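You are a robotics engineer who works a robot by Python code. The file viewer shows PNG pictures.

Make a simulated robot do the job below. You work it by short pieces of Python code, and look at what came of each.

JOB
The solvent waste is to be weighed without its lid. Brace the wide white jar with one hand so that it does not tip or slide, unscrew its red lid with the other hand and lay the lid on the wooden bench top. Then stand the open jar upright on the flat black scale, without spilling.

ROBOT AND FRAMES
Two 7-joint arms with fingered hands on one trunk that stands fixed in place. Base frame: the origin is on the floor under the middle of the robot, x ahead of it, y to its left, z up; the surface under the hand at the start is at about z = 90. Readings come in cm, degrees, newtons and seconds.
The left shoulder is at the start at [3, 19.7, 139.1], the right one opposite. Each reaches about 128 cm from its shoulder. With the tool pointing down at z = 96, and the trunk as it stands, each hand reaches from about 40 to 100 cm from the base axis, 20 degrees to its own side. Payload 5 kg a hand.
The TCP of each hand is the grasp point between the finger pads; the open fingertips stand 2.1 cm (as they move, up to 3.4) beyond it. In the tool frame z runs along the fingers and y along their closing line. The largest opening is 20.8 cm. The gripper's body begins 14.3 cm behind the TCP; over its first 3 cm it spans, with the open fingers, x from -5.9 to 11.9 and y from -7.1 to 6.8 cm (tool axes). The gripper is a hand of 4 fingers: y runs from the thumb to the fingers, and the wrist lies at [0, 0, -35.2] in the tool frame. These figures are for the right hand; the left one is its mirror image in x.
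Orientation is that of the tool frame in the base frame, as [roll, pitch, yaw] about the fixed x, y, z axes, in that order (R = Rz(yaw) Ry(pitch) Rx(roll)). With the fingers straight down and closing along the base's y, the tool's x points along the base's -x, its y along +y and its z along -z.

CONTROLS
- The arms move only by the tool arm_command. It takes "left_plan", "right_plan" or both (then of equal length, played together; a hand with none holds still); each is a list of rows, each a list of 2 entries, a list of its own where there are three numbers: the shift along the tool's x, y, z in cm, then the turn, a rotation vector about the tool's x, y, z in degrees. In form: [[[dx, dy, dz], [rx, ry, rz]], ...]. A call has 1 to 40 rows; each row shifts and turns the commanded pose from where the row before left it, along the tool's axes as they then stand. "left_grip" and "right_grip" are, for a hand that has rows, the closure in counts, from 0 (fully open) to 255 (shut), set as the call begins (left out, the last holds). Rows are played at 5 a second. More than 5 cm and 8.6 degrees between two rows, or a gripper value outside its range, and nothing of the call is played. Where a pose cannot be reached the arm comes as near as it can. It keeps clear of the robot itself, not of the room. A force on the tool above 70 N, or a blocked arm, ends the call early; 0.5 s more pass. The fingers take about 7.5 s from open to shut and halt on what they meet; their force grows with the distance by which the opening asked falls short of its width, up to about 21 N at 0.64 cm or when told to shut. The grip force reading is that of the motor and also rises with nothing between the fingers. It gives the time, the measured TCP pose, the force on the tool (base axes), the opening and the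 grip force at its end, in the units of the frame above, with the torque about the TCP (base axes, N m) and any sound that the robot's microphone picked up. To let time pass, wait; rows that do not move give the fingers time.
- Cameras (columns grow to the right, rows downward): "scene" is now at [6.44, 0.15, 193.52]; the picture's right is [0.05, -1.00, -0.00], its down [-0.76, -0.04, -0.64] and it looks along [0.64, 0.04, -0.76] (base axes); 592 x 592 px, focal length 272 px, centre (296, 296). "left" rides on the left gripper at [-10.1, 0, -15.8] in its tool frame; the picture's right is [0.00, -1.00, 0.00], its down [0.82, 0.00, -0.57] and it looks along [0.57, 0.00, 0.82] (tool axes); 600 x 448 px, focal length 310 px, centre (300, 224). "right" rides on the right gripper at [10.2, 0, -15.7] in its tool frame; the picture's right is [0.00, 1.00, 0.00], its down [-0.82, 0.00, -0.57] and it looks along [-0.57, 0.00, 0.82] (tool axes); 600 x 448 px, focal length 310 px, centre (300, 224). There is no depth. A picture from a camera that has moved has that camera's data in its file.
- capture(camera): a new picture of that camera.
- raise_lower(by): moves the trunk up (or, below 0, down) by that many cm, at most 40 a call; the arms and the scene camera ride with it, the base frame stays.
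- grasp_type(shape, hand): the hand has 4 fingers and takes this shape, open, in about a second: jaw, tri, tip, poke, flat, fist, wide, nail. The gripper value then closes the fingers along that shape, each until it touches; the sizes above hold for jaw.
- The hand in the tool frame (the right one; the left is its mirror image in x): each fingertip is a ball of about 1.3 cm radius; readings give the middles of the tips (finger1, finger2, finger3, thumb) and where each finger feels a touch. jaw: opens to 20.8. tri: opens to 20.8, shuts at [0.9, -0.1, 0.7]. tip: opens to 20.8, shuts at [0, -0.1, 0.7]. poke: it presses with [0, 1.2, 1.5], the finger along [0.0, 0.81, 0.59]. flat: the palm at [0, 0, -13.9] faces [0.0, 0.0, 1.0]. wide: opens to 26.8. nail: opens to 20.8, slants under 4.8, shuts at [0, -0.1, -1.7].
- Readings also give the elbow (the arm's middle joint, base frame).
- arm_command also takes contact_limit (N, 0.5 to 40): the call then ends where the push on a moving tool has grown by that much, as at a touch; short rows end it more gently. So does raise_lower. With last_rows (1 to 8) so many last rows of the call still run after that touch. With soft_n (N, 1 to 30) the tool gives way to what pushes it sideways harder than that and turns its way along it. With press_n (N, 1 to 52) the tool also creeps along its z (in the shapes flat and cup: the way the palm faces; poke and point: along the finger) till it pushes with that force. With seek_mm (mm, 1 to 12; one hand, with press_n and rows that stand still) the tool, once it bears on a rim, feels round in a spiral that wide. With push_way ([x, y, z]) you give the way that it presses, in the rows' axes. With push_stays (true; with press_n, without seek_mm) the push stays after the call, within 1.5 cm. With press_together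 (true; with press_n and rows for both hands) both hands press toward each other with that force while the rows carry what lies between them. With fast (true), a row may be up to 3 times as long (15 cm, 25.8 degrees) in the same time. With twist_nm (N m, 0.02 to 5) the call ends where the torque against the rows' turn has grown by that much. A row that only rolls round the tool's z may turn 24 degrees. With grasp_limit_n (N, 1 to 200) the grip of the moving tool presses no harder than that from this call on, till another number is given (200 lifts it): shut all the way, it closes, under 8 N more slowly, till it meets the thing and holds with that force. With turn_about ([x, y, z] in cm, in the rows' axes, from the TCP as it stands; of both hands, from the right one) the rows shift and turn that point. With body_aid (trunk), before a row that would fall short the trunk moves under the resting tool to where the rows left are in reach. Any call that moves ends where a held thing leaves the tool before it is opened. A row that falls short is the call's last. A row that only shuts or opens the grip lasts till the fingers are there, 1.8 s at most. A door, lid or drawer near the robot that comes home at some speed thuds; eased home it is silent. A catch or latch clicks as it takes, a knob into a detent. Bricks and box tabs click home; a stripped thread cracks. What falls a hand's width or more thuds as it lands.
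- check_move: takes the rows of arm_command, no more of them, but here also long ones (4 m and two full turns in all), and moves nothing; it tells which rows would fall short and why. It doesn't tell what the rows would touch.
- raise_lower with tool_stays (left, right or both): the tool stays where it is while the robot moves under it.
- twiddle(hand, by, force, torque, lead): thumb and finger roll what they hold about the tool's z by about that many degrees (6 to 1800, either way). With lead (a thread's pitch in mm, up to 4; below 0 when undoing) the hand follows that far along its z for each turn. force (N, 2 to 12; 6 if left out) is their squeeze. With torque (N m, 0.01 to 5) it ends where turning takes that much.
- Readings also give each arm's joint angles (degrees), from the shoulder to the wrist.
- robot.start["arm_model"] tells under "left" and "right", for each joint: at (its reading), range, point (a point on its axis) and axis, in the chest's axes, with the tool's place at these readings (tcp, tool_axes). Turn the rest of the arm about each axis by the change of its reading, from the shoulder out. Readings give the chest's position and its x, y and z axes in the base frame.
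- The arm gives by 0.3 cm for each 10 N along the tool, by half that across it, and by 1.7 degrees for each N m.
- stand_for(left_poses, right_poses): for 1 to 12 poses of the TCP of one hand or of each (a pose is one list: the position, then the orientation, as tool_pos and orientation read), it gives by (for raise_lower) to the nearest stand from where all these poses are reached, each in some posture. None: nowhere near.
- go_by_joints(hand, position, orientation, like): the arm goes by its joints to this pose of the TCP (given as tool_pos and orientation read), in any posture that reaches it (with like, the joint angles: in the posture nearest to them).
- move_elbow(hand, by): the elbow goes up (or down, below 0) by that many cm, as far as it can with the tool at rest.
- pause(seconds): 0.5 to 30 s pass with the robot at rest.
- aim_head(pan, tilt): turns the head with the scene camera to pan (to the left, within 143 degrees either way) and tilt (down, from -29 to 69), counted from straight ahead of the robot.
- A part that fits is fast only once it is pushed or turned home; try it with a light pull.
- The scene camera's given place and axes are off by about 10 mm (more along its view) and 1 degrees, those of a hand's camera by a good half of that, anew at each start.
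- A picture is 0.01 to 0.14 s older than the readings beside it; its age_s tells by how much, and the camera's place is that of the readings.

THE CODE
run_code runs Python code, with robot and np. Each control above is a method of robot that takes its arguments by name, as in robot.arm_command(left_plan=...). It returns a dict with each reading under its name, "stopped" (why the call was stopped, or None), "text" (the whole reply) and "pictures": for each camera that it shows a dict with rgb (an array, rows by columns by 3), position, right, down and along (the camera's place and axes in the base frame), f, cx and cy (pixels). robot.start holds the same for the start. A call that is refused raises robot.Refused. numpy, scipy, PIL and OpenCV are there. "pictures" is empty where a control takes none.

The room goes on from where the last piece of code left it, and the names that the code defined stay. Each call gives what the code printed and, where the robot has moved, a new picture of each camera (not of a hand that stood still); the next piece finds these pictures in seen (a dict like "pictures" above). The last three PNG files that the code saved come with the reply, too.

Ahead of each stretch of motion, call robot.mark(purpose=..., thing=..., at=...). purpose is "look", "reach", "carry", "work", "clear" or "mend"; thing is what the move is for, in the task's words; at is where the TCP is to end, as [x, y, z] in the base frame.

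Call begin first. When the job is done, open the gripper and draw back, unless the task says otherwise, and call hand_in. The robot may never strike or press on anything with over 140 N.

Request:
begin()

```text
The code runs in /workdir/runs/start0.
clock: 0.0
left_tool_pos: [65.3, 3.42, 118.17]
left_orientation: [-180.0, -0.2, -180.0]
left_ft_force: [0.6, -0.2, 0.1]
left_moment: [0.02, 0.01, -0.01]
left_grip_width: 20.77
left_grip_force: 0.1
left_shape: jaw
left_fingertips: [[-3.78, 11.7, 0.82], [0.04, 11.71, 0.83], [3.67, 11.74, 0.79], [-0.03, -11.99, 0.59]]
left_joint angles: [-26.4, 35.4, -11.1, 100.7, -16.4, 51.5, 118.0]
left_elbow: [31.25, 20.13, 178.05]
right_tool_pos: [59.6, -53.32, 121.67]
right_orientation: [179.8, -0.2, -180.0]
right_ft_force: [-0.4, 0.0, -0.3]
right_moment: [-0.02, 0.0, -0.01]
right_grip_width: 20.78
right_grip_force: 0.1
right_shape: jaw
right_fingertips: [[3.7, 11.68, 0.86], [-0.08, 11.6, 0.91], [-3.67, 11.61, 0.85], [0.05, -11.96, 0.64]]
right_joint angles: [28.5, 19.1, 5.6, 96.5, -23.8, 58.4, -101.9]
right_elbow: [20.75, -43.17, 177.03]
trunk travel left (down, up): [-24.3, 24.7]
chest position: [0.53, -0.4, 138.94]
chest axes: [[1.0, 0.0, -0.0037], [0.0, 1.0, 0.0016], [0.0037, -0.0016, 1.0]]
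head pan, tilt: [3.0, 49.6]
at 0 s; pictures: scene, right, left
```

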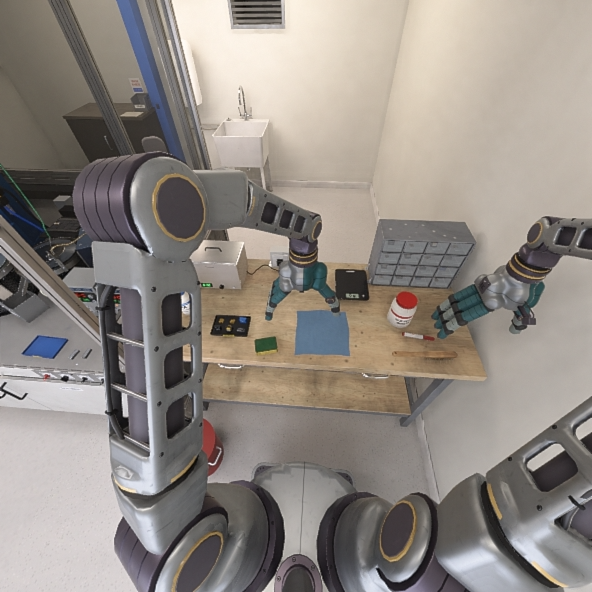

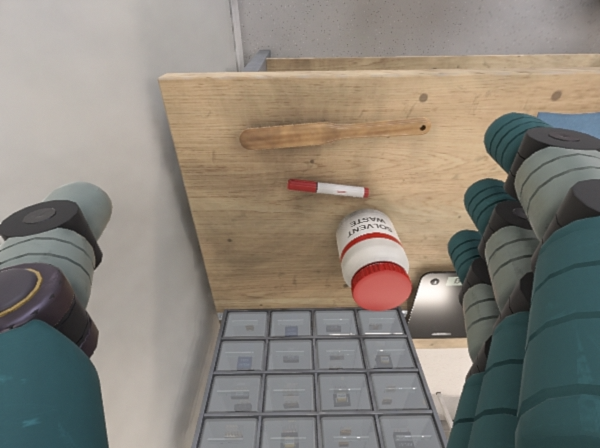

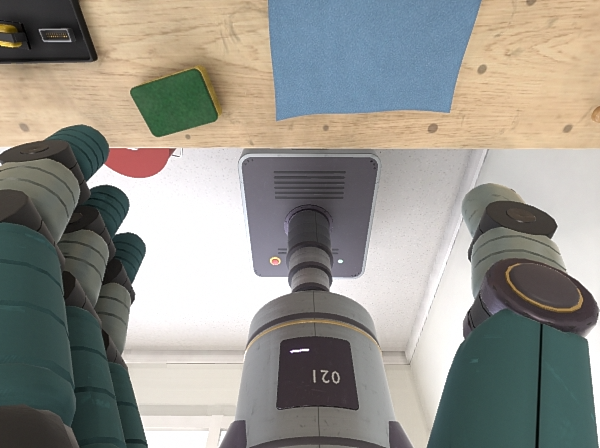

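```python
from PIL import Image
import json
S=robot.start
print(S.keys())
for k,p in S['pictures'].items():
    print(k,{a:(np.round(b,4).tolist() if a!='rgb' else b.shape) for a,b in p.items()})
print(S['arm_model'])
def crop(p,box,s,name):
    im=Image.fromarray(p['rgb']).crop(box); im=im.resize((im.width*s,im.height*s),Image.BICUBIC); im.save(name)
crop(S['pictures']['scene'],(280,210,500,400),5,'a.png')
crop(S['pictures']['right'],(260,150,500,360),4,'b.png')
```

```text
dict_keys(['stopped', 'text', 'clock', 'left_tool_pos', 'left_orientation', 'left_ft_force', 'left_moment', 'left_grip_width', 'left_grip_force', 'left_shape', 'left_fingertips', 'left_joint angles', 'left_elbow', 'right_tool_pos', 'right_orientation', 'right_ft_force', 'right_moment', 'right_grip_width', 'right_grip_force', 'right_shape', 'right_fingertips', 'right_joint angles', 'right_elbow', 'trunk travel left (down, up)', 'chest position', 'chest axes', 'head pan, tilt', 'pictures', 'arm_model'])
scene {'position': [6.44, 0.15, 193.52], 'right': [0.0524, -0.9986, -0.0018], 'down': [-0.7633, -0.0389, -0.6448], 'along': [0.6439, 0.0352, -0.7643], 'f': 272.0, 'cx': 296.0, 'cy': 296.0, 'age_s': 0.039, 'rgb': (592, 592, 3)}
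right {'position': [49.37, -53.05, 137.47], 'right': [0.0044, 1.0, 0.0017], 'down': [0.8218, -0.0046, 0.5698], 'along': [0.5698, -0.0011, -0.8218], 'f': 309.9, 'cx': 300.0, 'cy': 224.0, 'age_s': 0.039, 'rgb': (448, 600, 3)}
left {'position': [75.48, 3.42, 134.04], 'right': [0.0066, -1.0, -0.0015], 'down': [-0.8206, -0.0063, 0.5716], 'along': [-0.5716, -0.0025, -0.8206], 'f': 309.9, 'cx': 300.0, 'cy': 224.0, 'age_s': 0.047, 'rgb': (448, 600, 3)}
{'left': {'at': [-26.44, 35.35, -11.1, 100.67, -16.38, 51.49, 118.02], 'range': [[-129.0, 129.0], [-84.0, 118.0], [-147.0, 147.0], [2.0, 147.0], [-164.0, 164.0], [-115.0, 115.0], [-172.0, 172.0]], 'point': [[2.55, 13.78, -16.56], [2.49, 19.91, 0.15], [9.88, 20.47, 12.44], [30.59, 20.19, 39.11], [43.23, 14.85, 33.64], [64.09, 3.76, 15.1], [64.14, 3.75, 8.1]], 'axis': [[-0.0035, 0.3444, 0.9388], [0.4464, 0.8406, -0.3067], [-0.5149, -0.039, -0.8564], [0.2971, 0.9289, -0.221], [-0.6948, 0.369, 0.6173], [0.4698, 0.8828, 0.001], [-0.0065, 0.0023, 1.0]], 'slides': [False, False, False, False, False, False, False], 'tcp': [64.32, 3.68, -20.11], 'tool_axes': [[-1.0, 0.0, -0.0065], [0.0, 1.0, -0.0023], [0.0065, -0.0023, -1.0]]}, 'right': {'at': [28.51, 19.06, 5.58, 96.53, -23.83, 58.37, -101.87], 'range': [[-129.0, 129.0], [-84.0, 118.0], [-147.0, 147.0], [2.0, 147.0], [-164.0, 164.0], [-115.0, 115.0], [-172.0, 172.0]], 'point': [[2.55, -13.39, -16.52], [2.49, -19.47, 0.21], [6.56, -26.2, 12.21], [19.84, -42.91, 38.38], [33.3, -47.52, 34.42], [58.43, -52.8, 18.84], [58.47, -52.81, 11.84]], 'axis': [[0.0035, 0.3414, -0.9399], [0.4762, 0.8259, 0.3018], [0.2839, -0.4692, 0.8362], [0.3931, 0.8524, 0.3449], [0.8366, -0.1759, -0.5188], [0.2054, 0.9787, -0.0006], [0.0064, -0.0019, -1.0]], 'slides': [False, False, False, False, False, False, False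], 'tcp': [58.65, -52.87, -16.37], 'tool_axes': [[-1.0, -0.0002, -0.0064], [-0.0002, 1.0, -0.0019], [0.0064, -0.0019, -1.0]]}}
at 0 s; pictures: a.png, b.png
```

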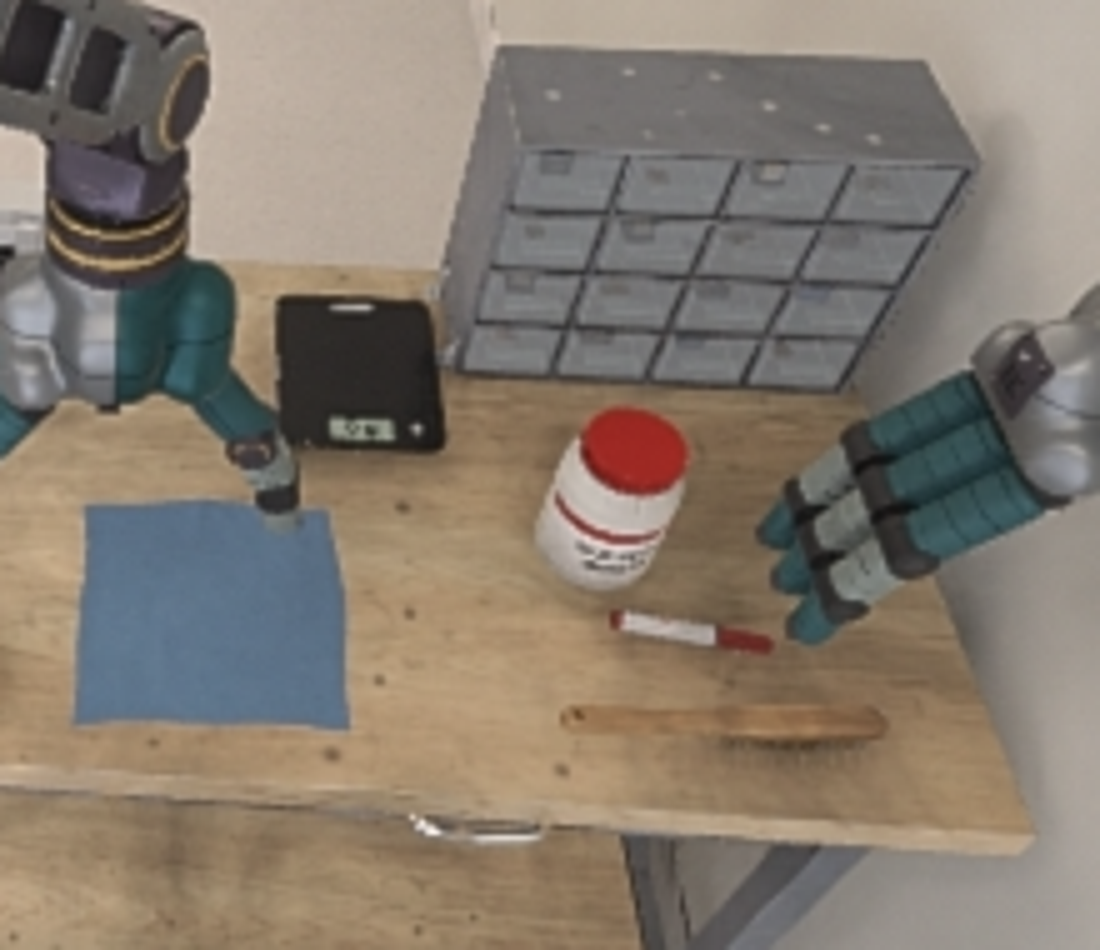

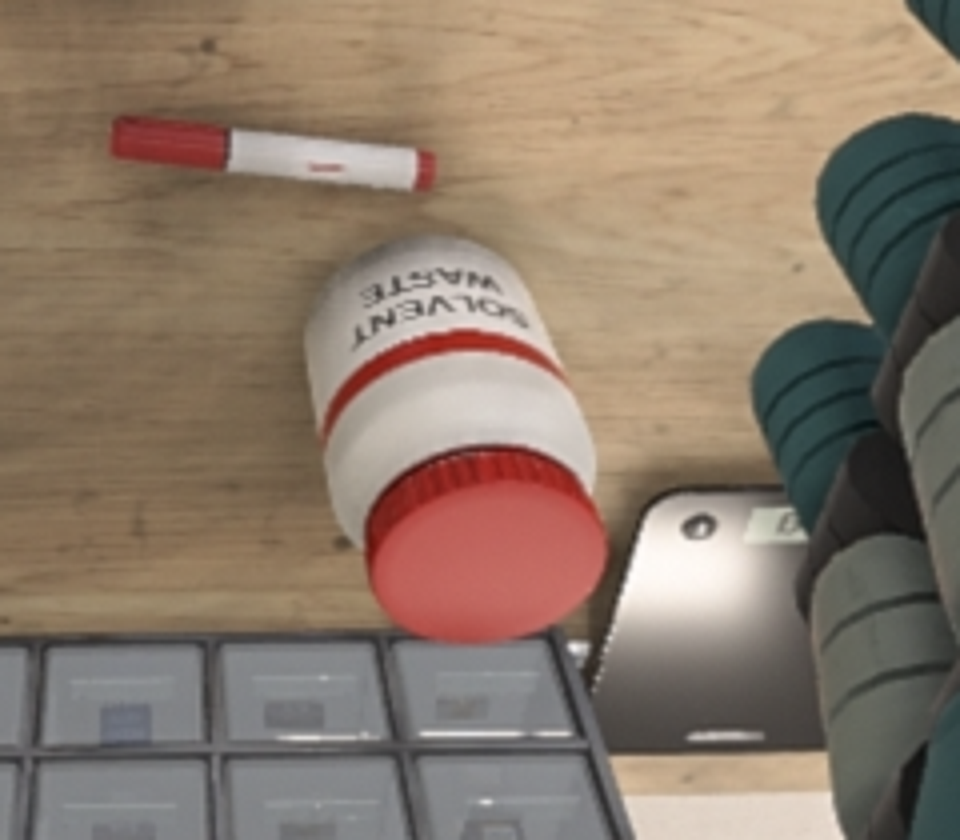

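```python
from scipy.spatial.transform import Rotation as Rot, Slerp
import cv2
np.set_printoptions(precision=2,suppress=True,linewidth=150)
def ray(p,u,v):
    d=np.array(p['along'])+np.array(p['right'])*(u-p['cx'])/p['f']+np.array(p['down'])*(v-p['cy'])/p['f']
    return np.array(p['position'],float),d/np.linalg.norm(d)
def onz(p,u,v,z):
    o,d=ray(p,u,v); return o+d*(z-o[2])/d[2]
def tri(*obs):
    A=np.zeros((3,3));b=np.zeros(3);rs=[]
    for p,u,v in obs:
        o,d=ray(p,u,v);M=np.eye(3)-np.outer(d,d);A+=M;b+=M@o;rs.append((o,M))
    x=np.linalg.solve(A,b);return x,[round(float(np.linalg.norm(M@(x-o))),2) for o,M in rs]
def proj(p,X):
    X=np.asarray(X,float)-np.array(p['position']);z=X@np.array(p['along'])
    return np.stack([p['cx']+p['f']*(X@np.array(p['right']))/z,p['cy']+p['f']*(X@np.array(p['down']))/z],-1)
sc=S['pictures']['scene'];rc=S['pictures']['right'];lc=S['pictures']['left']
a=lambda u,v:(sc,280+u/5,210+v/5)
b=lambda u,v:(rc,260+u/4,150+v/4)
for n,o in dict(lid=(a(634,445),b(487,560)),m1=(a(612,620),b(435,172)),m2=(a(773,645),b(112,137)),knot=(a(561,770),(rc,423,97)),hole=(a(578,715),(rc,423,127)),corner=(a(1033,833),(rc,160,78)),cab=(a(840,393),(rc,224,310)),btn=(a(417,430),b(698,526)),
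   knotL=(a(331,755),(lc,567,128)),knotL2=(a(153,743),(lc,432,128)),cloth=(a(76,724),(lc,276,120)),cloth2=(a(349,728),(lc,450,112)),cloth3=(a(349,728),(rc,538,112)),cl4=((lc,450,112),(rc,538,112))).items():
    print(n,*tri(*o))
for n,o in dict(s1=a(277,297),s2=a(431,301),s3=a(445,449),s4=a(283,447),cab1=a(457,374),cab2=a(840,393),cl1=a(86,506),cl2=a(329,510),cl3=a(349,728),cl4=a(76,724),e1=a(0,768),e2=a(1033,833),bk=a(300,265)).items():
    print(n,onz(*o,90),onz(*o,92))
```

```text
lid [ 80.72 -41.78 107.18] [0.65, 0.65]
m1 [ 72.83 -42.18  93.41] [0.92, 0.92]
m2 [ 70.96 -55.15  93.66] [1.03, 1.03]
knot [ 59.11 -35.9   91.27] [0.57, 0.57]
hole [ 61.93 -36.64  95.5 ] [0.64, 0.64]
corner [ 57.22 -74.24  87.47] [0.67, 0.67]
cab [ 96.33 -67.47  97.54] [0.68, 0.68]
btn [ 91.89 -27.41  94.79] [0.49, 0.49]
knotL [ 61.04 -21.47  97.21] [6.52, 6.52]
knotL2 [60.9  -7.96 94.09] [5.81, 5.81]
cloth [62.12  5.23 88.67] [1.64, 1.64]
cloth2 [ 63.25 -19.28  87.26] [0.64, 0.64]
cloth3 [ 61.41 -18.99  91.79] [0.26, 0.26]
cl4 [ 62.98 -17.35  89.36] [0.74, 0.74]
s1 [113.6  -15.44  90.  ] [111.52 -15.14  92.  ]
s2 [113.82 -32.05  90.  ] [111.74 -31.43  92.  ]
s3 [ 93.04 -31.07  90.  ] [ 91.36 -30.47  92.  ]
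s4 [ 92.48 -15.17  90.  ] [ 90.82 -14.87  92.  ]
cab1 [103.17 -33.51  90.  ] [101.31 -32.86  92.  ]
cab2 [102.51 -72.09  90.  ] [100.65 -70.69  92.  ]
cl1 [84.24  3.85 90.  ] [82.73  3.78 92.  ]
cl2 [ 84.94 -19.19  90.  ] [ 83.42 -18.81  92.  ]
cl3 [ 62.09 -19.37  90.  ] [ 61.01 -18.99  92.  ]
cl4 [61.28  3.56 90.  ] [60.22  3.49 92.  ]
e1 [56.96  9.59 90.  ] [55.98  9.4  92.  ]
e2 [ 55.62 -73.01  90.  ] [ 54.67 -71.6   92.  ]
bk [118.8  -18.19  90.  ] [116.63 -17.84  92.  ]
at 0 s; pictures: none, as the robot has not moved
```

```python
def avgcap(cam,n=6):
    ps=[robot.capture(camera=cam)['pictures'][cam] for i in range(n)]
    p=dict(ps[-1]);p['rgb']=np.mean([q['rgb'].astype(float) for q in ps],0).round().astype(np.uint8);return p
from PIL import ImageDraw
def gcrop(p,box,s,name,step=10,pts=None,lines=None):
    im=Image.fromarray(p['rgb']).crop(box); im=im.resize((im.width*s,im.height*s),Image.LANCZOS)
    d=ImageDraw.Draw(im)
    for u in range((box[0]//step+1)*step,box[2],step):
        d.line([((u-box[0])*s,0),((u-box[0])*s,8)],fill=(255,255,0));d.text(((u-box[0])*s+2,8),str(u),fill=(255,0,255))
    for v in range((box[1]//step+1)*step,box[3],step):
        d.line([(0,(v-box[1])*s),(8,(v-box[1])*s)],fill=(255,255,0));d.text((10,(v-box[1])*s-5),str(v),fill=(255,0,255))
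    if pts is not None:
        for u,v in pts:
            x,y=(u-box[0])*s,(v-box[1])*s;d.ellipse([x-2,y-2,x+2,y+2],fill=(0,255,0))
    if lines is not None:
        for L in lines:
            d.line([((u-box[0])*s,(v-box[1])*s) for u,v in L],fill=(0,255,0))
    im.save(name)
sc=avgcap('scene');rc=avgcap('right');lc=avgcap('left')
def Rof(o): return Rot.from_euler('xyz',o,degrees=True).as_matrix()
tips=[]
for h in ('left','right'):
    tips+= [np.array(S[h+'_tool_pos'])+Rof(S[h+'_orientation'])@np.array(t) for t in S[h+'_fingertips']]
tips=np.array(tips);print(tips,proj(sc,tips))
gcrop(sc,(200,260,380,380),7,'a.png',pts=proj(sc,tips))
gcrop(sc,(360,260,540,390),7,'b.png',pts=proj(sc,tips))
gcrop(rc,(0,0,600,448),2,'c.png',50,pts=proj(rc,tips[4:]))
print(robot.capture(camera='scene')['text'])
```

```text
[[ 69.08  15.12 117.34]
 [ 65.26  15.13 117.34]
 [ 61.63  15.16 117.39]
 [ 65.33  -8.57 117.58]
 [ 55.9  -41.64 120.86]
 [ 59.68 -41.72 120.8 ]
 [ 63.27 -41.71 120.85]
 [ 59.55 -65.28 120.99]] [[264.35 298.  ]
 [262.95 306.26]
 [261.48 314.41]
 [329.93 308.39]
 [436.74 329.95]
 [433.65 320.26]
 [430.73 311.33]
 [508.57 323.34]]
taken
at 0 s; pictures: a.png, b.png, c.png
```

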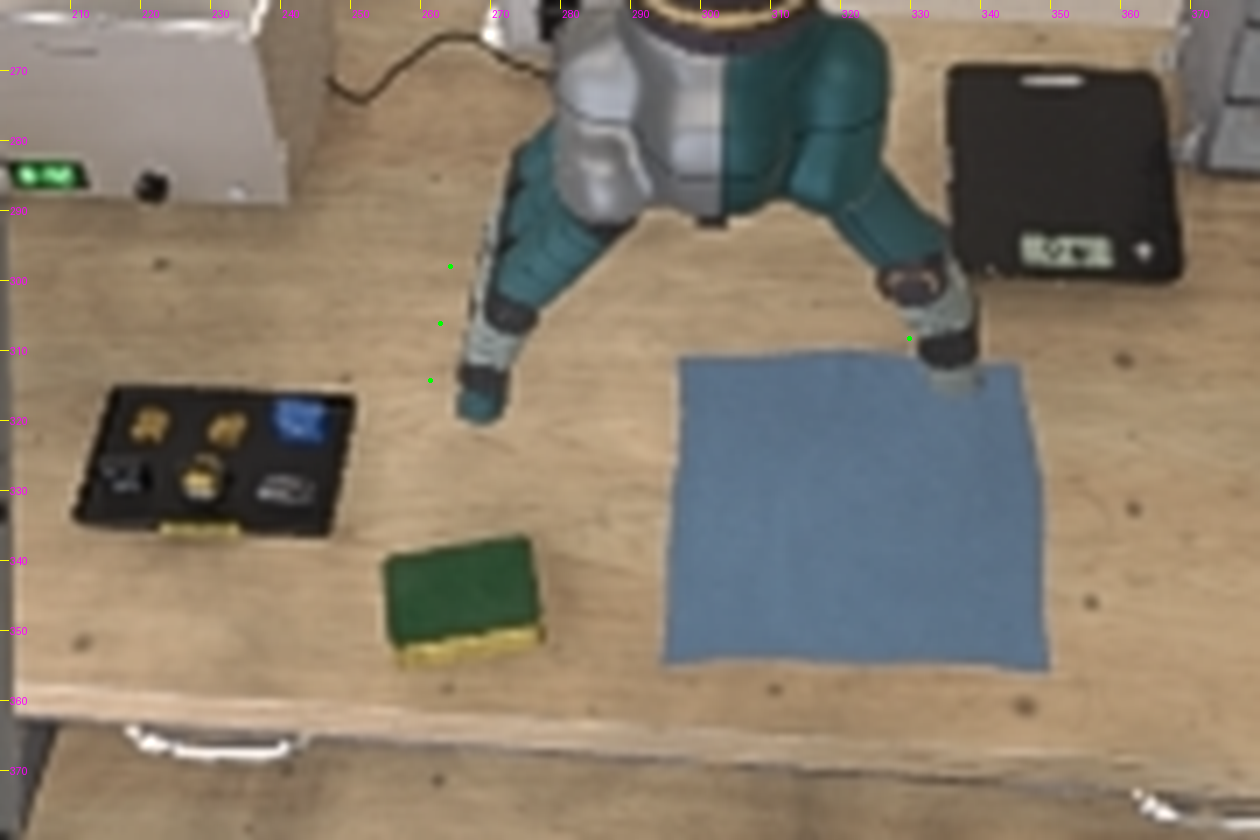

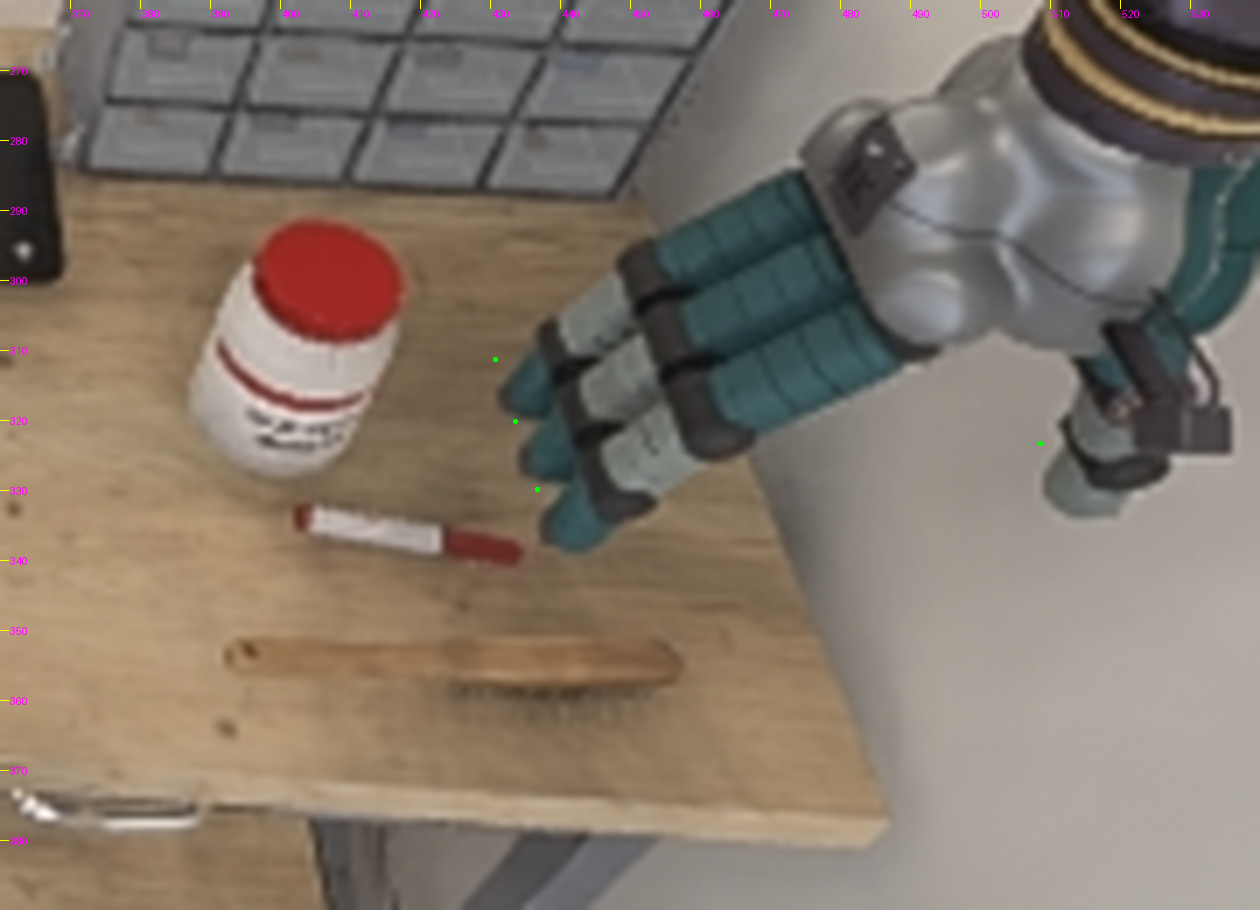

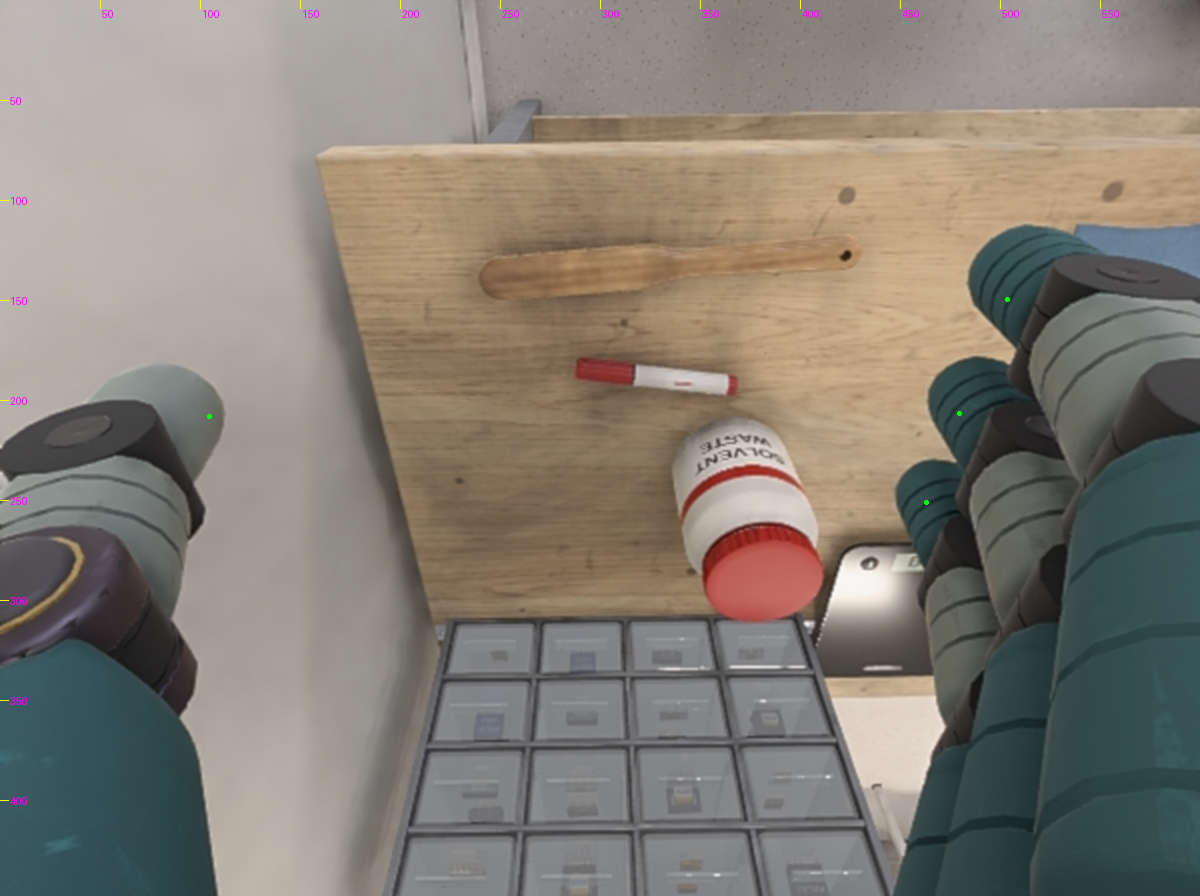

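```python
from scipy.optimize import least_squares
A=lambda u,v:('scene',sc,200+u/7,260+v/7)
B=lambda u,v:('scene',sc,360+u/7,260+v/7)
C=lambda u,v:('right',rc,u/2,v/2)
L=lambda u,v:('left',lc,u+.0,v+.0)
feat={ # name:(obs, on bench)
'K1':([B(226,728),C(847,195)],1),'K2':([A(1024,707),C(1112,190),L(432.5,128.5)],1),'K3':([A(774,690),L(325.5,128)],1),'K4':([A(1091,602),L(482,69.5)],1),
'K6':([A(82,642),L(24,127.5)],1),'K7':([A(447,688),L(187,137)],1),'K8':([B(463,605),C(624,323)],1),
'c1':([A(664,663),L(276,120.5)],0),'c2':([A(1049,670),L(450,112.5),C(1076,226)],0),'hole':([B(249,651),C(846,255)],0),
'm1':([B(443,540),C(634,375)],0),'m2':([B(310,519),C(729,384)],0),'cor':([B(888,820),C(318,158)],1),
'g1':([B(236,108),C(718,674)],0),'g2':([B(375,113),C(628,675)],0),'g3':([B(514,119),C(535,677)],0),'g4':([B(260,32),C(736,742)],0),'g5':([B(404,37),C(632,744)],0),'g6':([B(549,42),C(527,746)],0),
'btn':([B(23,250),C(869,563)],0),'lid':([B(331,276),C(764,580)],0)}
known=[(tips[2],A(481,400),1),(tips[3],A(955,370),1),(tips[4],B(572,523),.7),(tips[5],B(549,455),.7),(tips[6],B(527,393),.7),(tips[7],B(1082,484),1),
(tips[4],C(1028,280),4),(tips[5],C(979,403),4),(tips[6],C(939,500),4),(tips[7],C(167,414),5),
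(tips[0],L(80,150),4),(tips[1],L(104,207),4),(tips[2],L(124,253),4),(tips[3],L(490,207),5)]
def corr(p,c):
    M=np.array([p['right'],p['down'],p['along']]).T
    M2=M@Rot.from_rotvec(c[3:6],degrees=True).as_matrix()
    q=dict(p);q['position']=np.array(p['position'])+M@c[:3];q['right'],q['down'],q['along']=M2.T;return q
cams=['scene','right','left']
def BA(feat,known):
    names=list(feat)
    def res(x):
        cc={c:x[6*i:6*i+6] for i,c in enumerate(cams)};zb=x[18];P=x[19:].reshape(-1,3);r=[]
        for c in cams:
            s=1 if c=='scene' else .6
            r+=list(cc[c]/(s*np.array([.8,.8,1.6,.8,.8,.8])))
        r.append((zb-90)/1.5)
        for n,X in zip(names,P):
            for c,p,u,v in feat[n][0]:
                r+=list((proj(corr(p,cc[c]),X)-[u,v])/(.5 if c=='scene' else .8))
            if feat[n][1]: r.append((X[2]-zb)/.05)
        for X,(c,p,u,v),s in known: r+=list((proj(corr(p,cc[c]),X)-[u,v])/s)
        return np.array(r)
    x0=np.r_[np.zeros(18),90,np.concatenate([tri(*[o[1:] for o in feat[n][0]])[0] for n in names])]
    o=least_squares(res,x0,loss='soft_l1');x=o.x
    sd=np.sqrt(np.diag(np.linalg.inv(o.jac.T@o.jac)))
    print('cost',o.cost,len(o.fun),'zb',x[18],sd[18],'maxres',np.abs(o.fun).max())
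    CC={c:x[6*i:6*i+6] for i,c in enumerate(cams)};print(CC)
    for n,X,s in zip(names,x[19:].reshape(-1,3),sd[19:].reshape(-1,3)):print(n,X,s)
    return CC,x[18]
CC,zb=BA(feat,known)
gcrop(rc,(320,195,430,320),8,'a.png')
gcrop(sc,(378,283,428,338),18,'b.png',5)
gcrop(sc,(325,258,385,308),16,'c.png',5)
```

```text
cost 9.258463465880201 143 zb 89.58757174151188 0.3089009647070367 maxres 1.61599125818559
{'scene': array([-0.18, -0.16, -2.02,  0.62, -1.29, -0.69]), 'right': array([ 0.29,  0.03,  1.34, -0.18, -0.06,  0.78]), 'left': array([ 0.41, -0.16,  0.4 , -0.18, -0.32,  0.35])}
K1 [ 61.04 -34.79  89.59] [0.21 0.18 0.31]
K2 [ 61.09 -15.74  89.58] [0.22 0.21 0.31]
K3 [61.21 -0.5  89.59] [0.23 0.2  0.31]
K4 [ 68.74 -20.24  89.59] [0.23 0.23 0.31]
K6 [61.33 42.57 89.59] [0.34 0.5  0.31]
K7 [59.93 19.52 89.59] [0.27 0.28 0.31]
K8 [ 70.56 -50.79  89.59] [0.28 0.22 0.31]
c1 [62.37  6.46 89.89] [0.24 0.22 0.45]
c2 [ 63.47 -17.47  89.87] [0.22 0.21 0.34]
hole [ 64.04 -35.59  93.71] [0.22 0.18 0.39]
m1 [ 74.41 -49.98  91.2 ] [0.37 0.21 0.58]
m2 [ 75.58 -42.    90.92] [0.33 0.2  0.51]
cor [ 57.94 -71.99  89.59] [0.28 0.34 0.31]
g1 [107.33 -40.87  96.47] [0.68 0.29 0.62]
g2 [106.7  -50.43  96.95] [0.76 0.3  0.67]
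g3 [106.6  -60.13  97.06] [0.91 0.39 0.78]
g4 [106.98 -40.47 104.18] [0.61 0.27 0.51]
g5 [107.18 -50.35 104.09] [0.7  0.29 0.56]
g6 [107.67 -60.42 103.82] [0.86 0.37 0.66]
btn [ 96.79 -25.5   91.21] [0.5  0.29 0.57]
lid [ 84.4  -40.97 104.64] [0.37 0.19 0.39]
at 0 s; pictures: a.png, b.png, c.png
```

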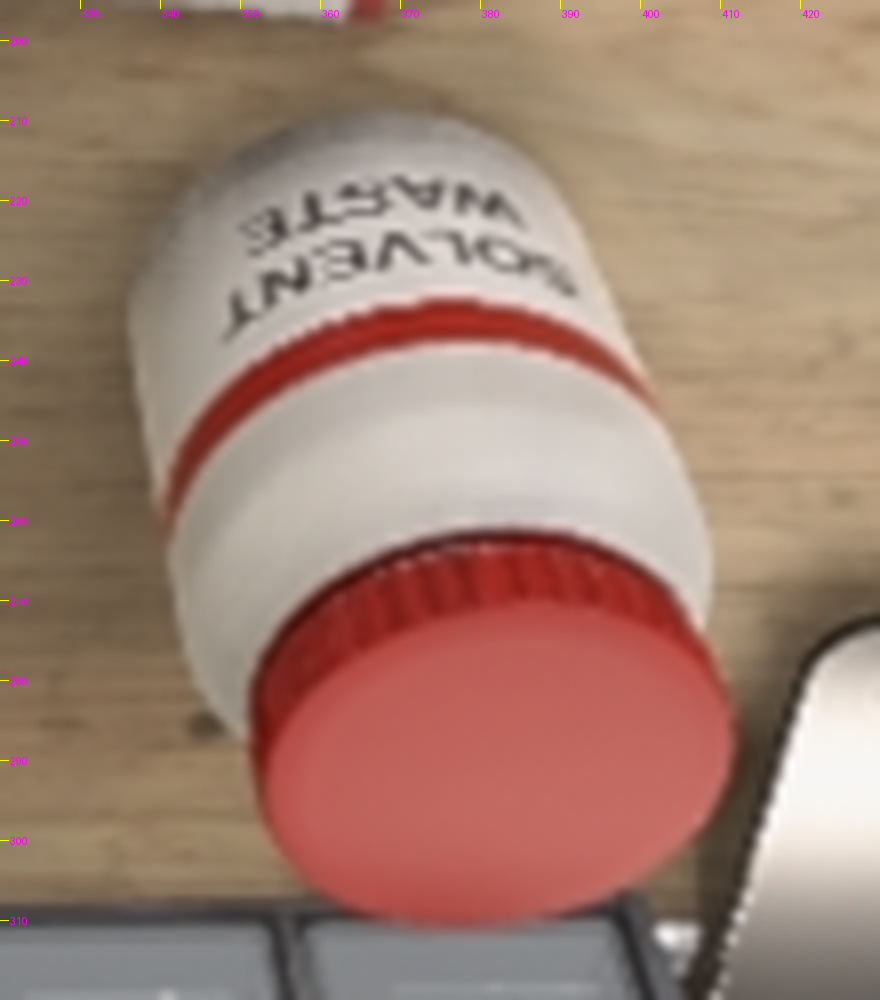

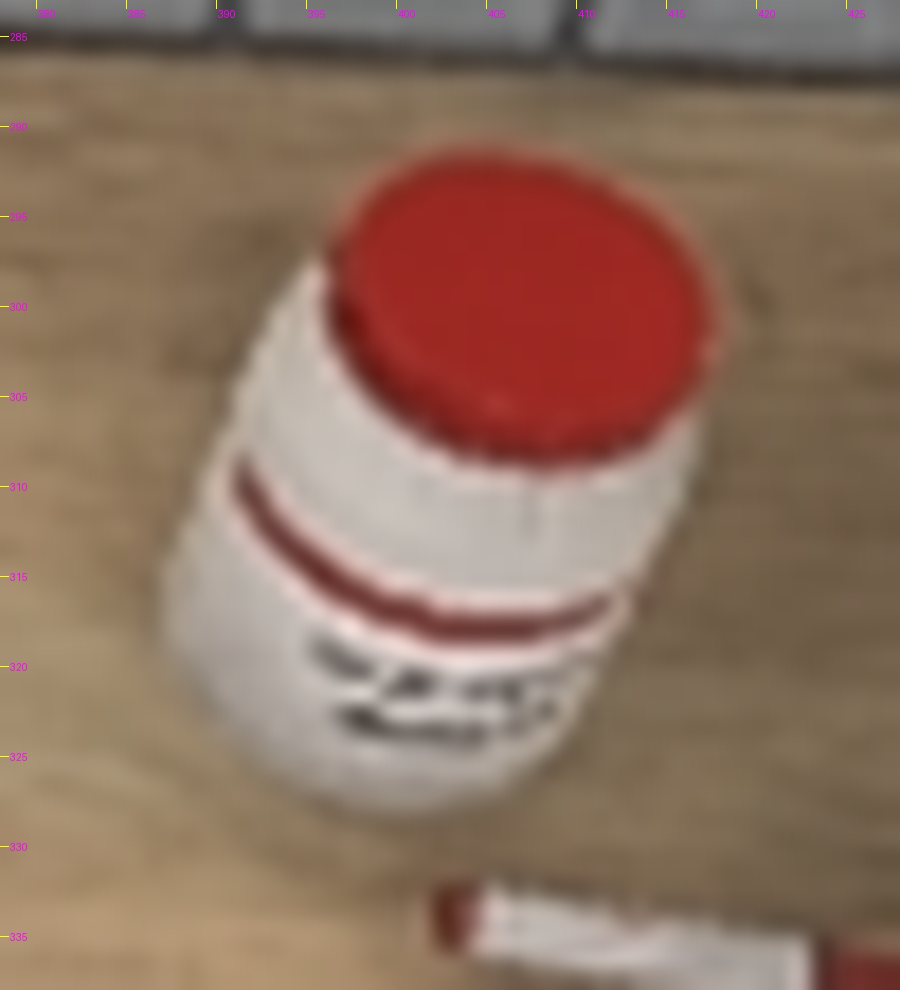

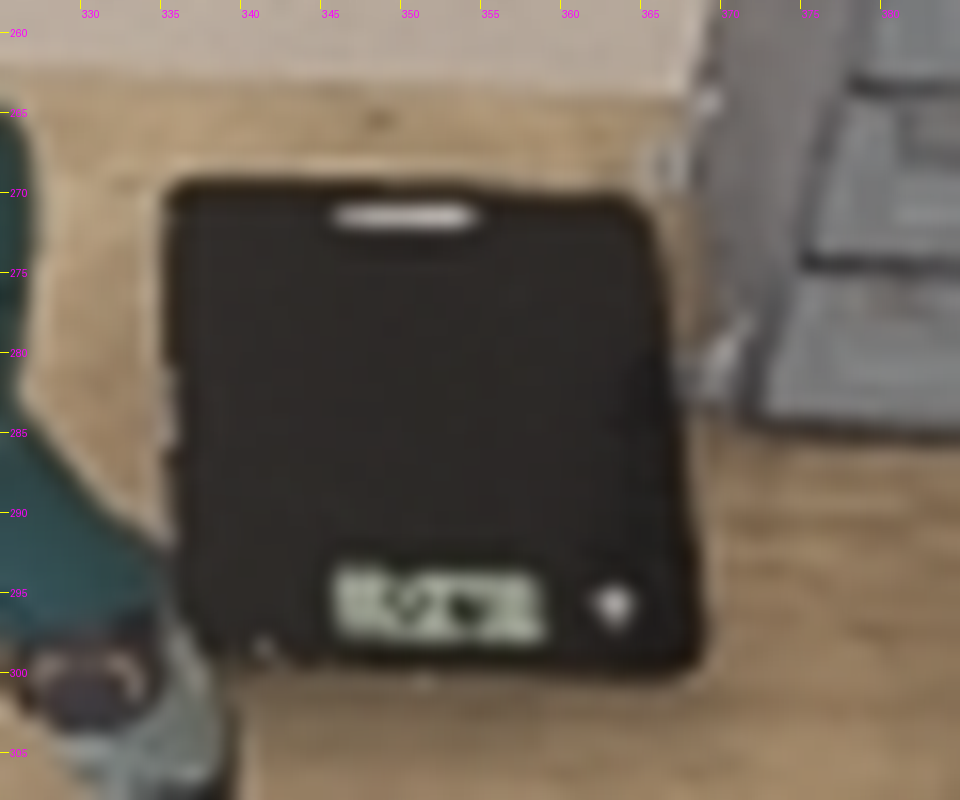

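```python
scc=corr(sc,CC['scene']);rcc=corr(rc,CC['right']);lcc=corr(lc,CC['left'])
ra=lambda u,v:(rcc,320+u/8,195+v/8); sb=lambda u,v:(scc,378+u/18,283+v/18); s3=lambda u,v:(scc,325+u/16,258+v/16)
top=[ra(*q) for q in [(265,790),(300,700),(400,630),(540,600),(660,635),(737,740),(690,840),(600,903),(460,928),(330,892)]]+[sb(*q) for q in [(480,147),(620,180),(718,315),(680,400),(380,190)]]
lb=[ra(*q) for q in [(270,645),(350,575),(500,530),(600,548),(660,585)]]+[sb(*q) for q in [(550,475),(420,440),(345,360)]]
band=[ra(*q) for q in [(185,470),(290,365),(450,320),(560,340),(630,385)]]+[sb(*q) for q in [(260,505),(340,585),(490,628),(590,612)]]
bot=[ra(*q) for q in [(160,230),(250,150),(390,108),(490,135)]]+[sb(*q) for q in [(185,675),(270,765),(400,815),(510,785)]]
def res(x):
    c=x[:2];r=[]
    for pts,z,R in ((top,x[2],x[3]),(lb,x[4],x[3]),(band,x[5],x[6]),(bot,zb+.4,x[6]-.05)):
        r+=[np.linalg.norm(onz(*o,z)[:2]-c)-R for o in pts]
    return r
o=least_squares(res,[84,-41,104.6,4.3,102.6,98,5.5]);print(o.x,np.round(o.fun,2))
for n,q in dict(a=(163,175),b=(650,197),c=(712,675),d=(178,660),disp=(440,568),logo=(405,215),back=(400,82)).items(): print(n,onz(*s3(*q),91.4))
print('logo',tri(s3(405,215),(rcc,260+725/4,150+736/4)))
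a=lambda u,v:(scc,280+u/5,210+v/5)
print('cab',onz(*a(457,374),zb),onz(*a(840,393),zb))
for z in (117,119,121):print(z,onz(*a(520,150),z),onz(*a(980,165),z),onz(*a(500,45),z))
for n,o in dict(cl1=a(86,506),cl2=a(329,510),cl3=a(349,728),cl4=a(76,724),m1=a(612,620),m2=a(773,645),box=(scc,241,289),box2=(scc,247,270),plug=(scc,278,268)).items(): print(n,onz(*o,zb))
gcrop(sc,(170,200,400,380),5,'a.png')
```

```text
[ 84.43 -41.02 105.01   4.27 103.08  97.77   5.  ] [-0.03  0.03  0.03  0.07 -0.08  0.02 -0.01  0.06 -0.03 -0.09  0.08  0.1  -0.06  0.11 -0.09 -0.01 -0.08 -0.03 -0.12 -0.14  0.09  0.18 -0.    0.06
 -0.07 -0.05 -0.05  0.02  0.08  0.07 -0.05  0.05 -0.06 -0.21  0.01  0.01 -0.06 -0.09  0.23  0.11]
a [115.46 -11.77  91.4 ]
b [115.45 -28.31  91.4 ]
c [ 94.12 -28.3   91.4 ]
d [ 93.63 -11.85  91.4 ]
disp [ 98.   -20.18  91.4 ]
logo [114.02 -19.94  91.4 ]
back [120.72 -20.12  91.4 ]
logo (array([114.05, -19.95,  91.39]), [0.02, 0.02])
cab [106.45 -30.85  89.59] [106.33 -70.2   89.59]
117 [108.96 -31.44 117.  ] [109.31 -72.33 117.  ] [125.84 -31.71 117.  ]
119 [106.31 -30.63 119.  ] [106.65 -70.47 119.  ] [122.76 -30.89 119.  ]
121 [103.65 -29.82 121.  ] [103.99 -68.62 121.  ] [119.67 -30.07 121.  ]
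cl1 [86.24  7.04 89.59]
cl2 [ 87.35 -16.59  89.59]
cl3 [ 63.77 -17.29  89.59]
cl4 [62.51  6.16 89.59]
m1 [ 76.44 -41.7   89.59]
m2 [ 74.75 -55.55  89.59]
box [98.91 37.61 89.59]
box2 [113.35  37.24  89.59]
plug [116.08  20.08  89.59]
at 0 s; pictures: a.png
```

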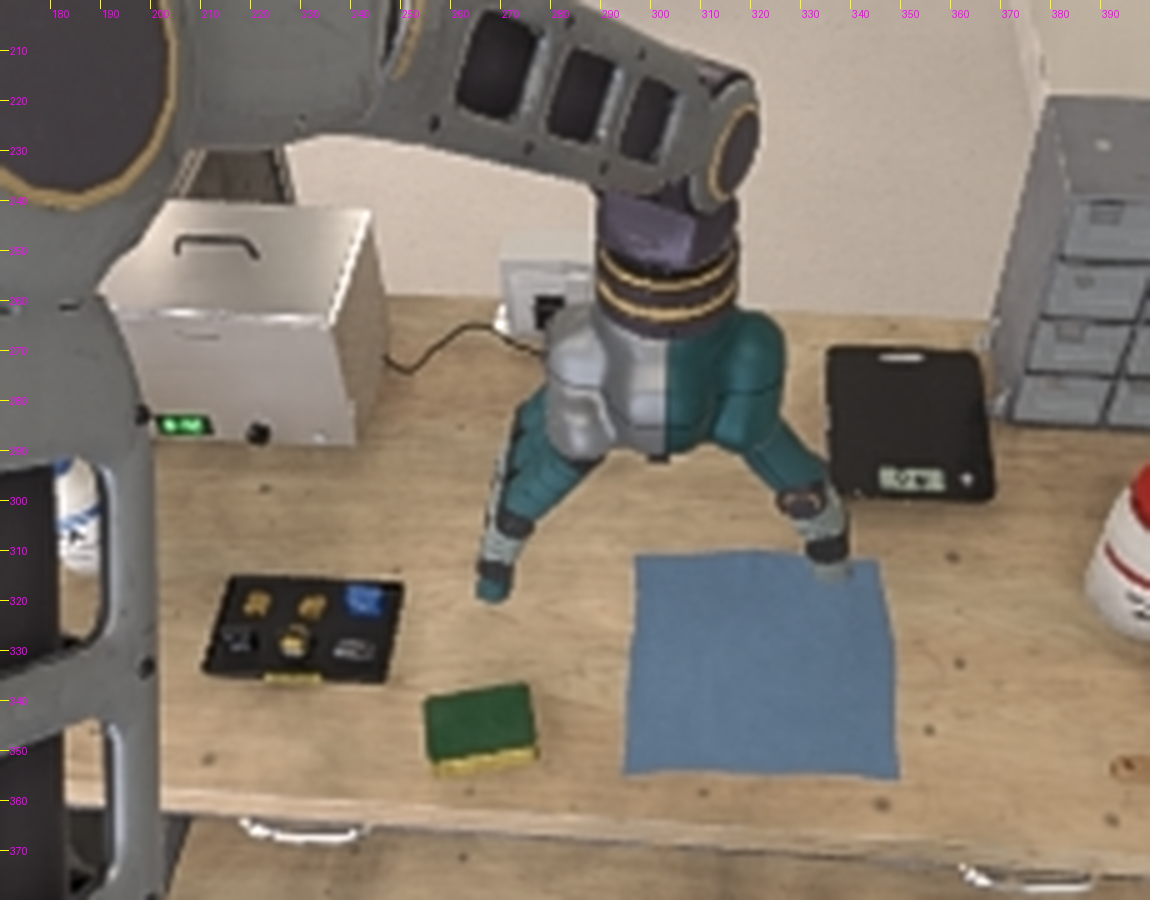

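```python
def onx(p,u,v,x):
    o,d=ray(p,u,v); return o+d*(x-o[0])/d[0]
for q in [(572,523),(612,487),(705,415),(870,320)]:
    X=onx(scc,360+q[0]/7,260+q[1]/7,55.9);print(Rof(S['right_orientation']).T@(X-S['right_tool_pos']))
print('wall',onz(rcc,243,60,0),onz(scc,420,440,0))
J=np.array([84.43,-41.02]);ZL=105.0
st=S
def pose(h,s=None):
    s=s or st;return np.array(s[h+'_tool_pos'],float),Rof(s[h+'_orientation'])
def Rside(psi,t):
    p,t=np.radians([psi,t]);z=np.array([np.cos(p)*np.cos(t),np.sin(p)*np.cos(t),-np.sin(t)]);y=np.array([-np.sin(p),np.cos(p),0]);return np.array([np.cross(y,z),y,z]).T
def Rdown(yaw): return Rot.from_euler('z',yaw,degrees=True).as_matrix()@np.diag([-1.,1,-1])
def rows(P0,R0,path):
    out=[]
    for P,R in path:
        out.append([(R0.T@(P-P0)).round(4).tolist(),Rot.from_matrix(R0.T@R).as_rotvec(degrees=True).round(4).tolist()]);P0,R0=P,R
    return out
def eul(R): return Rot.from_matrix(R).as_euler('xyz',degrees=True).tolist()
def FK(h,q,s=None):
    s=s or st;m=S['arm_model'][h];R=np.eye(3);t=np.zeros(3);pts=[]
    for i in range(7):
        p=np.array(m['point'][i]);pts.append(R@p+t)
        Ri=Rot.from_rotvec(np.array(m['axis'][i])*np.radians(q[i]-m['at'][i])).as_matrix()
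        t=t+R@(p-Ri@p);R=R@Ri
    Cx=np.array(s['chest axes']).T;c=np.array(s['chest position'])
    return c+Cx@(R@np.array(m['tcp'])+t),Cx@R@np.array(m['tool_axes']).T,np.array(pts)@Cx.T+c
def IK(h,P,R,q0):
    rg=np.array(S['arm_model'][h]['range'])
    def f(q):
        p,r,_=FK(h,q);return np.r_[p-P,Rot.from_matrix(r.T@R).as_rotvec(degrees=True),.01*(q-q0)]
    o=least_squares(f,np.clip(q0,rg[:,0]+.01,rg[:,1]-.01),bounds=(rg[:,0],rg[:,1]));return o.x,np.abs(o.fun[:6]).max()
def bez(pts,s):
    pts=[np.array(p,float) for p in pts]
    while len(pts)>1: pts=[a*(1-s)+b*s for a,b in zip(pts,pts[1:])]
    return pts[0]
def ease(n,k=4):
    w=np.array([min(1,(i+1)/k,(n-i)/k) for i in range(n)]);return np.cumsum(w)/w.sum()
def slerp(R0,R1,s): return R0@Rot.from_rotvec(Rot.from_matrix(R0.T@R1).as_rotvec()*s).as_matrix()
RL=Rside(-45,10);GL=np.r_[J,95.6]-0.4*np.r_[RL[:2,2],0]
preL=GL-13*RL[:,2]+[0,0,1.0]
PL0,RL0=pose('left');PR0,RR0=pose('right')
n=36;ss=ease(n,3)
pathL=[(bez([PL0,PL0+[3,-10,-2],preL-10*RL[:,2]+[0,0,3],preL],s),slerp(RL0,RL,s)) for s in ss]
preR=np.r_[J,ZL+9]
YAW0=-262
pathR=[(bez([PR0,np.r_[J,ZL+18],preR],s),Rot.from_euler('z',YAW0*s,degrees=True).as_matrix()@slerp(RR0,Rdown(0),s)) for s in ss]
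for h,path in(('left',pathL),('right',pathR)):
    q=np.array(st[h+'_joint angles'])
    for i,(P,R) in enumerate(path):
        q,e=IK(h,P,R,q)
        if i%4==3:print(h,i,P,q,round(e,2),FK(h,q)[2][3],FK(h,q)[2][5])
r=robot.check_move(left_plan=rows(PL0,RL0,pathL),right_plan=rows(PR0,RR0,pathR));print(r)
print(robot.stand_for(left_poses=[GL.tolist()+eul(RL),[104.8,-20,97.4]+eul(Rside(-35,10))],right_poses=[[*J,ZL]+eul(Rdown(YAW0)),[87,-57,91.5]+eul(Rdown(60))]))
```

```text
[ 3.7  11.68  0.81]
[ 3.71 11.11 -2.19]
[ 3.73  9.55 -7.77]
[  3.75   6.18 -14.45]
wall [ 66.61 -74.18   0.  ] [ 55.53 -74.26   0.  ]
left 3 [ 66.03   0.6  117.41] [-27.44  34.6  -10.71 104.98 -18.45  41.64 118.13] 0.0 [ 30.6   19.58 178.45] [ 62.1    2.4  152.35]
left 7 [ 66.84  -3.62 115.75] [-30.62  34.35 -12.06 111.81 -22.65  26.44 120.47] 0.0 [ 29.71  18.38 179.04] [ 57.8    0.9  149.48]
left 11 [ 67.57  -8.19 113.53] [-37.44  37.23 -18.27 117.67 -26.94   8.96 124.15] 0.0 [ 29.41  14.34 178.92] [ 53.9   -0.68 145.1 ]
left 15 [ 68.31 -12.91 110.93] [-46.68  44.38 -27.74 121.8  -24.97 -10.72 123.84] 0.0 [ 29.31   6.88 177.28] [ 50.65  -2.26 139.47]
left 19 [ 69.16 -17.6  108.12] [-51.2   53.79 -31.78 123.44 -18.93 -29.61 119.84] 0.0 [ 30.33  -0.32 173.3 ] [ 48.28  -3.76 132.87]
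left 23 [ 70.23 -22.07 105.29] [-51.86  63.72 -31.82 122.07 -13.55 -46.51 115.63] 0.0 [ 32.3   -5.93 167.45] [ 47.02  -5.08 125.6 ]
left 27 [ 71.61 -26.13 102.62] [-50.47  73.54 -30.72 117.54  -9.91 -60.88 111.71] 0.0 [ 34.59  -9.75 160.44] [ 47.04  -6.15 118.01]
left 31 [ 73.41 -29.6  100.28] [-47.9   82.84 -30.09 110.01  -8.29 -72.4  108.19] 0.0 [ 36.76 -11.77 152.94] [ 48.49  -6.89 110.43]
left 35 [ 75.1  -31.69  98.86] [-45.4   89.36 -30.42 102.55  -8.26 -79.16 105.95] 0.0 [ 38.2  -12.17 147.29] [ 50.58  -7.17 104.97]
right 3 [ 63.79 -51.25 121.82] [ 22.67  23.79   2.12  90.73 -22.46  60.27 -77.3 ] 0.0 [ 24.52 -42.56 175.58] [ 63.85 -51.39 157.03]
right 7 [ 68.77 -48.78 121.78] [ 15.66  28.64  -3.14  84.25 -19.63  62.11 -45.92] 0.0 [ 28.67 -40.55 174.07] [ 68.76 -48.91 156.99]
right 11 [ 73.07 -46.65 121.45] [  9.65  33.5   -8.92  77.92 -15.74  63.72 -15.75] 0.0 [ 32.44 -38.08 172.43] [ 73.   -46.74 156.66]
right 15 [ 76.68 -44.86 120.83] [  4.71  38.35 -14.96  71.97 -10.95  65.21  13.61] 0.0 [ 35.77 -35.43 170.62] [ 76.59 -44.9  156.04]
right 19 [ 79.6  -43.41 119.93] [  0.82  43.07 -21.07  66.65  -5.49  66.6   42.49] 0.0 [ 38.61 -32.85 168.65] [ 79.53 -43.41 155.14]
right 23 [ 81.83 -42.31 118.74] [ -2.13  47.5  -27.13  62.26   0.38  67.75  71.13] 0.0 [ 40.93 -30.51 166.63] [ 81.79 -42.28 153.95]
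right 27 [ 83.38 -41.54 117.27] [ -4.38  51.45 -33.06  59.19   6.45  68.44  99.62] 0.0 [ 42.75 -28.48 164.7 ] [ 83.37 -41.52 152.48]
right 31 [ 84.24 -41.12 115.51] [ -6.24  54.83 -38.88  57.75  12.59  68.44 127.88] 0.0 [ 44.11 -26.71 163.03] [ 84.24 -41.11 150.72]
right 35 [ 84.43 -41.02 114.  ] [ -7.56  57.01 -43.19  57.85  17.24  67.92 148.81] 0.0 [ 44.88 -25.48 161.99] [ 84.43 -41.02 149.21]
{'stopped': None, 'text': 'every row is in reach\nleft fingertips at the last pose, as now bent (base frame): [[84.2, -24.4, 102.6], [83.8, -24.0, 99.0], [83.4, -23.5, 95.3], [66.9, -40.6, 98.9]]\nright fingertips at the last pose, as now bent (base frame): [[73.3, -46.1, 113.5], [72.8, -42.5, 113.4], [72.3, -38.8, 113.4], [96.1, -39.2, 113.8]]', 'every row is in reach': '', 'left fingertips at the last pose, as now bent (base frame)': [[84.2, -24.4, 102.6], [83.8, -24.0, 99.0], [83.4, -23.5, 95.3], [66.9, -40.6, 98.9]], 'right fingertips at the last pose, as now bent (base frame)': [[73.3, -46.1, 113.5], [72.8, -42.5, 113.4], [72.3, -38.8, 113.4], [96.1, -39.2, 113.8]], 'pictures': {}}
{'stopped': None, 'text': 'by: None', 'by': None, 'pictures': {}}
at 0 s; pictures: scene
```

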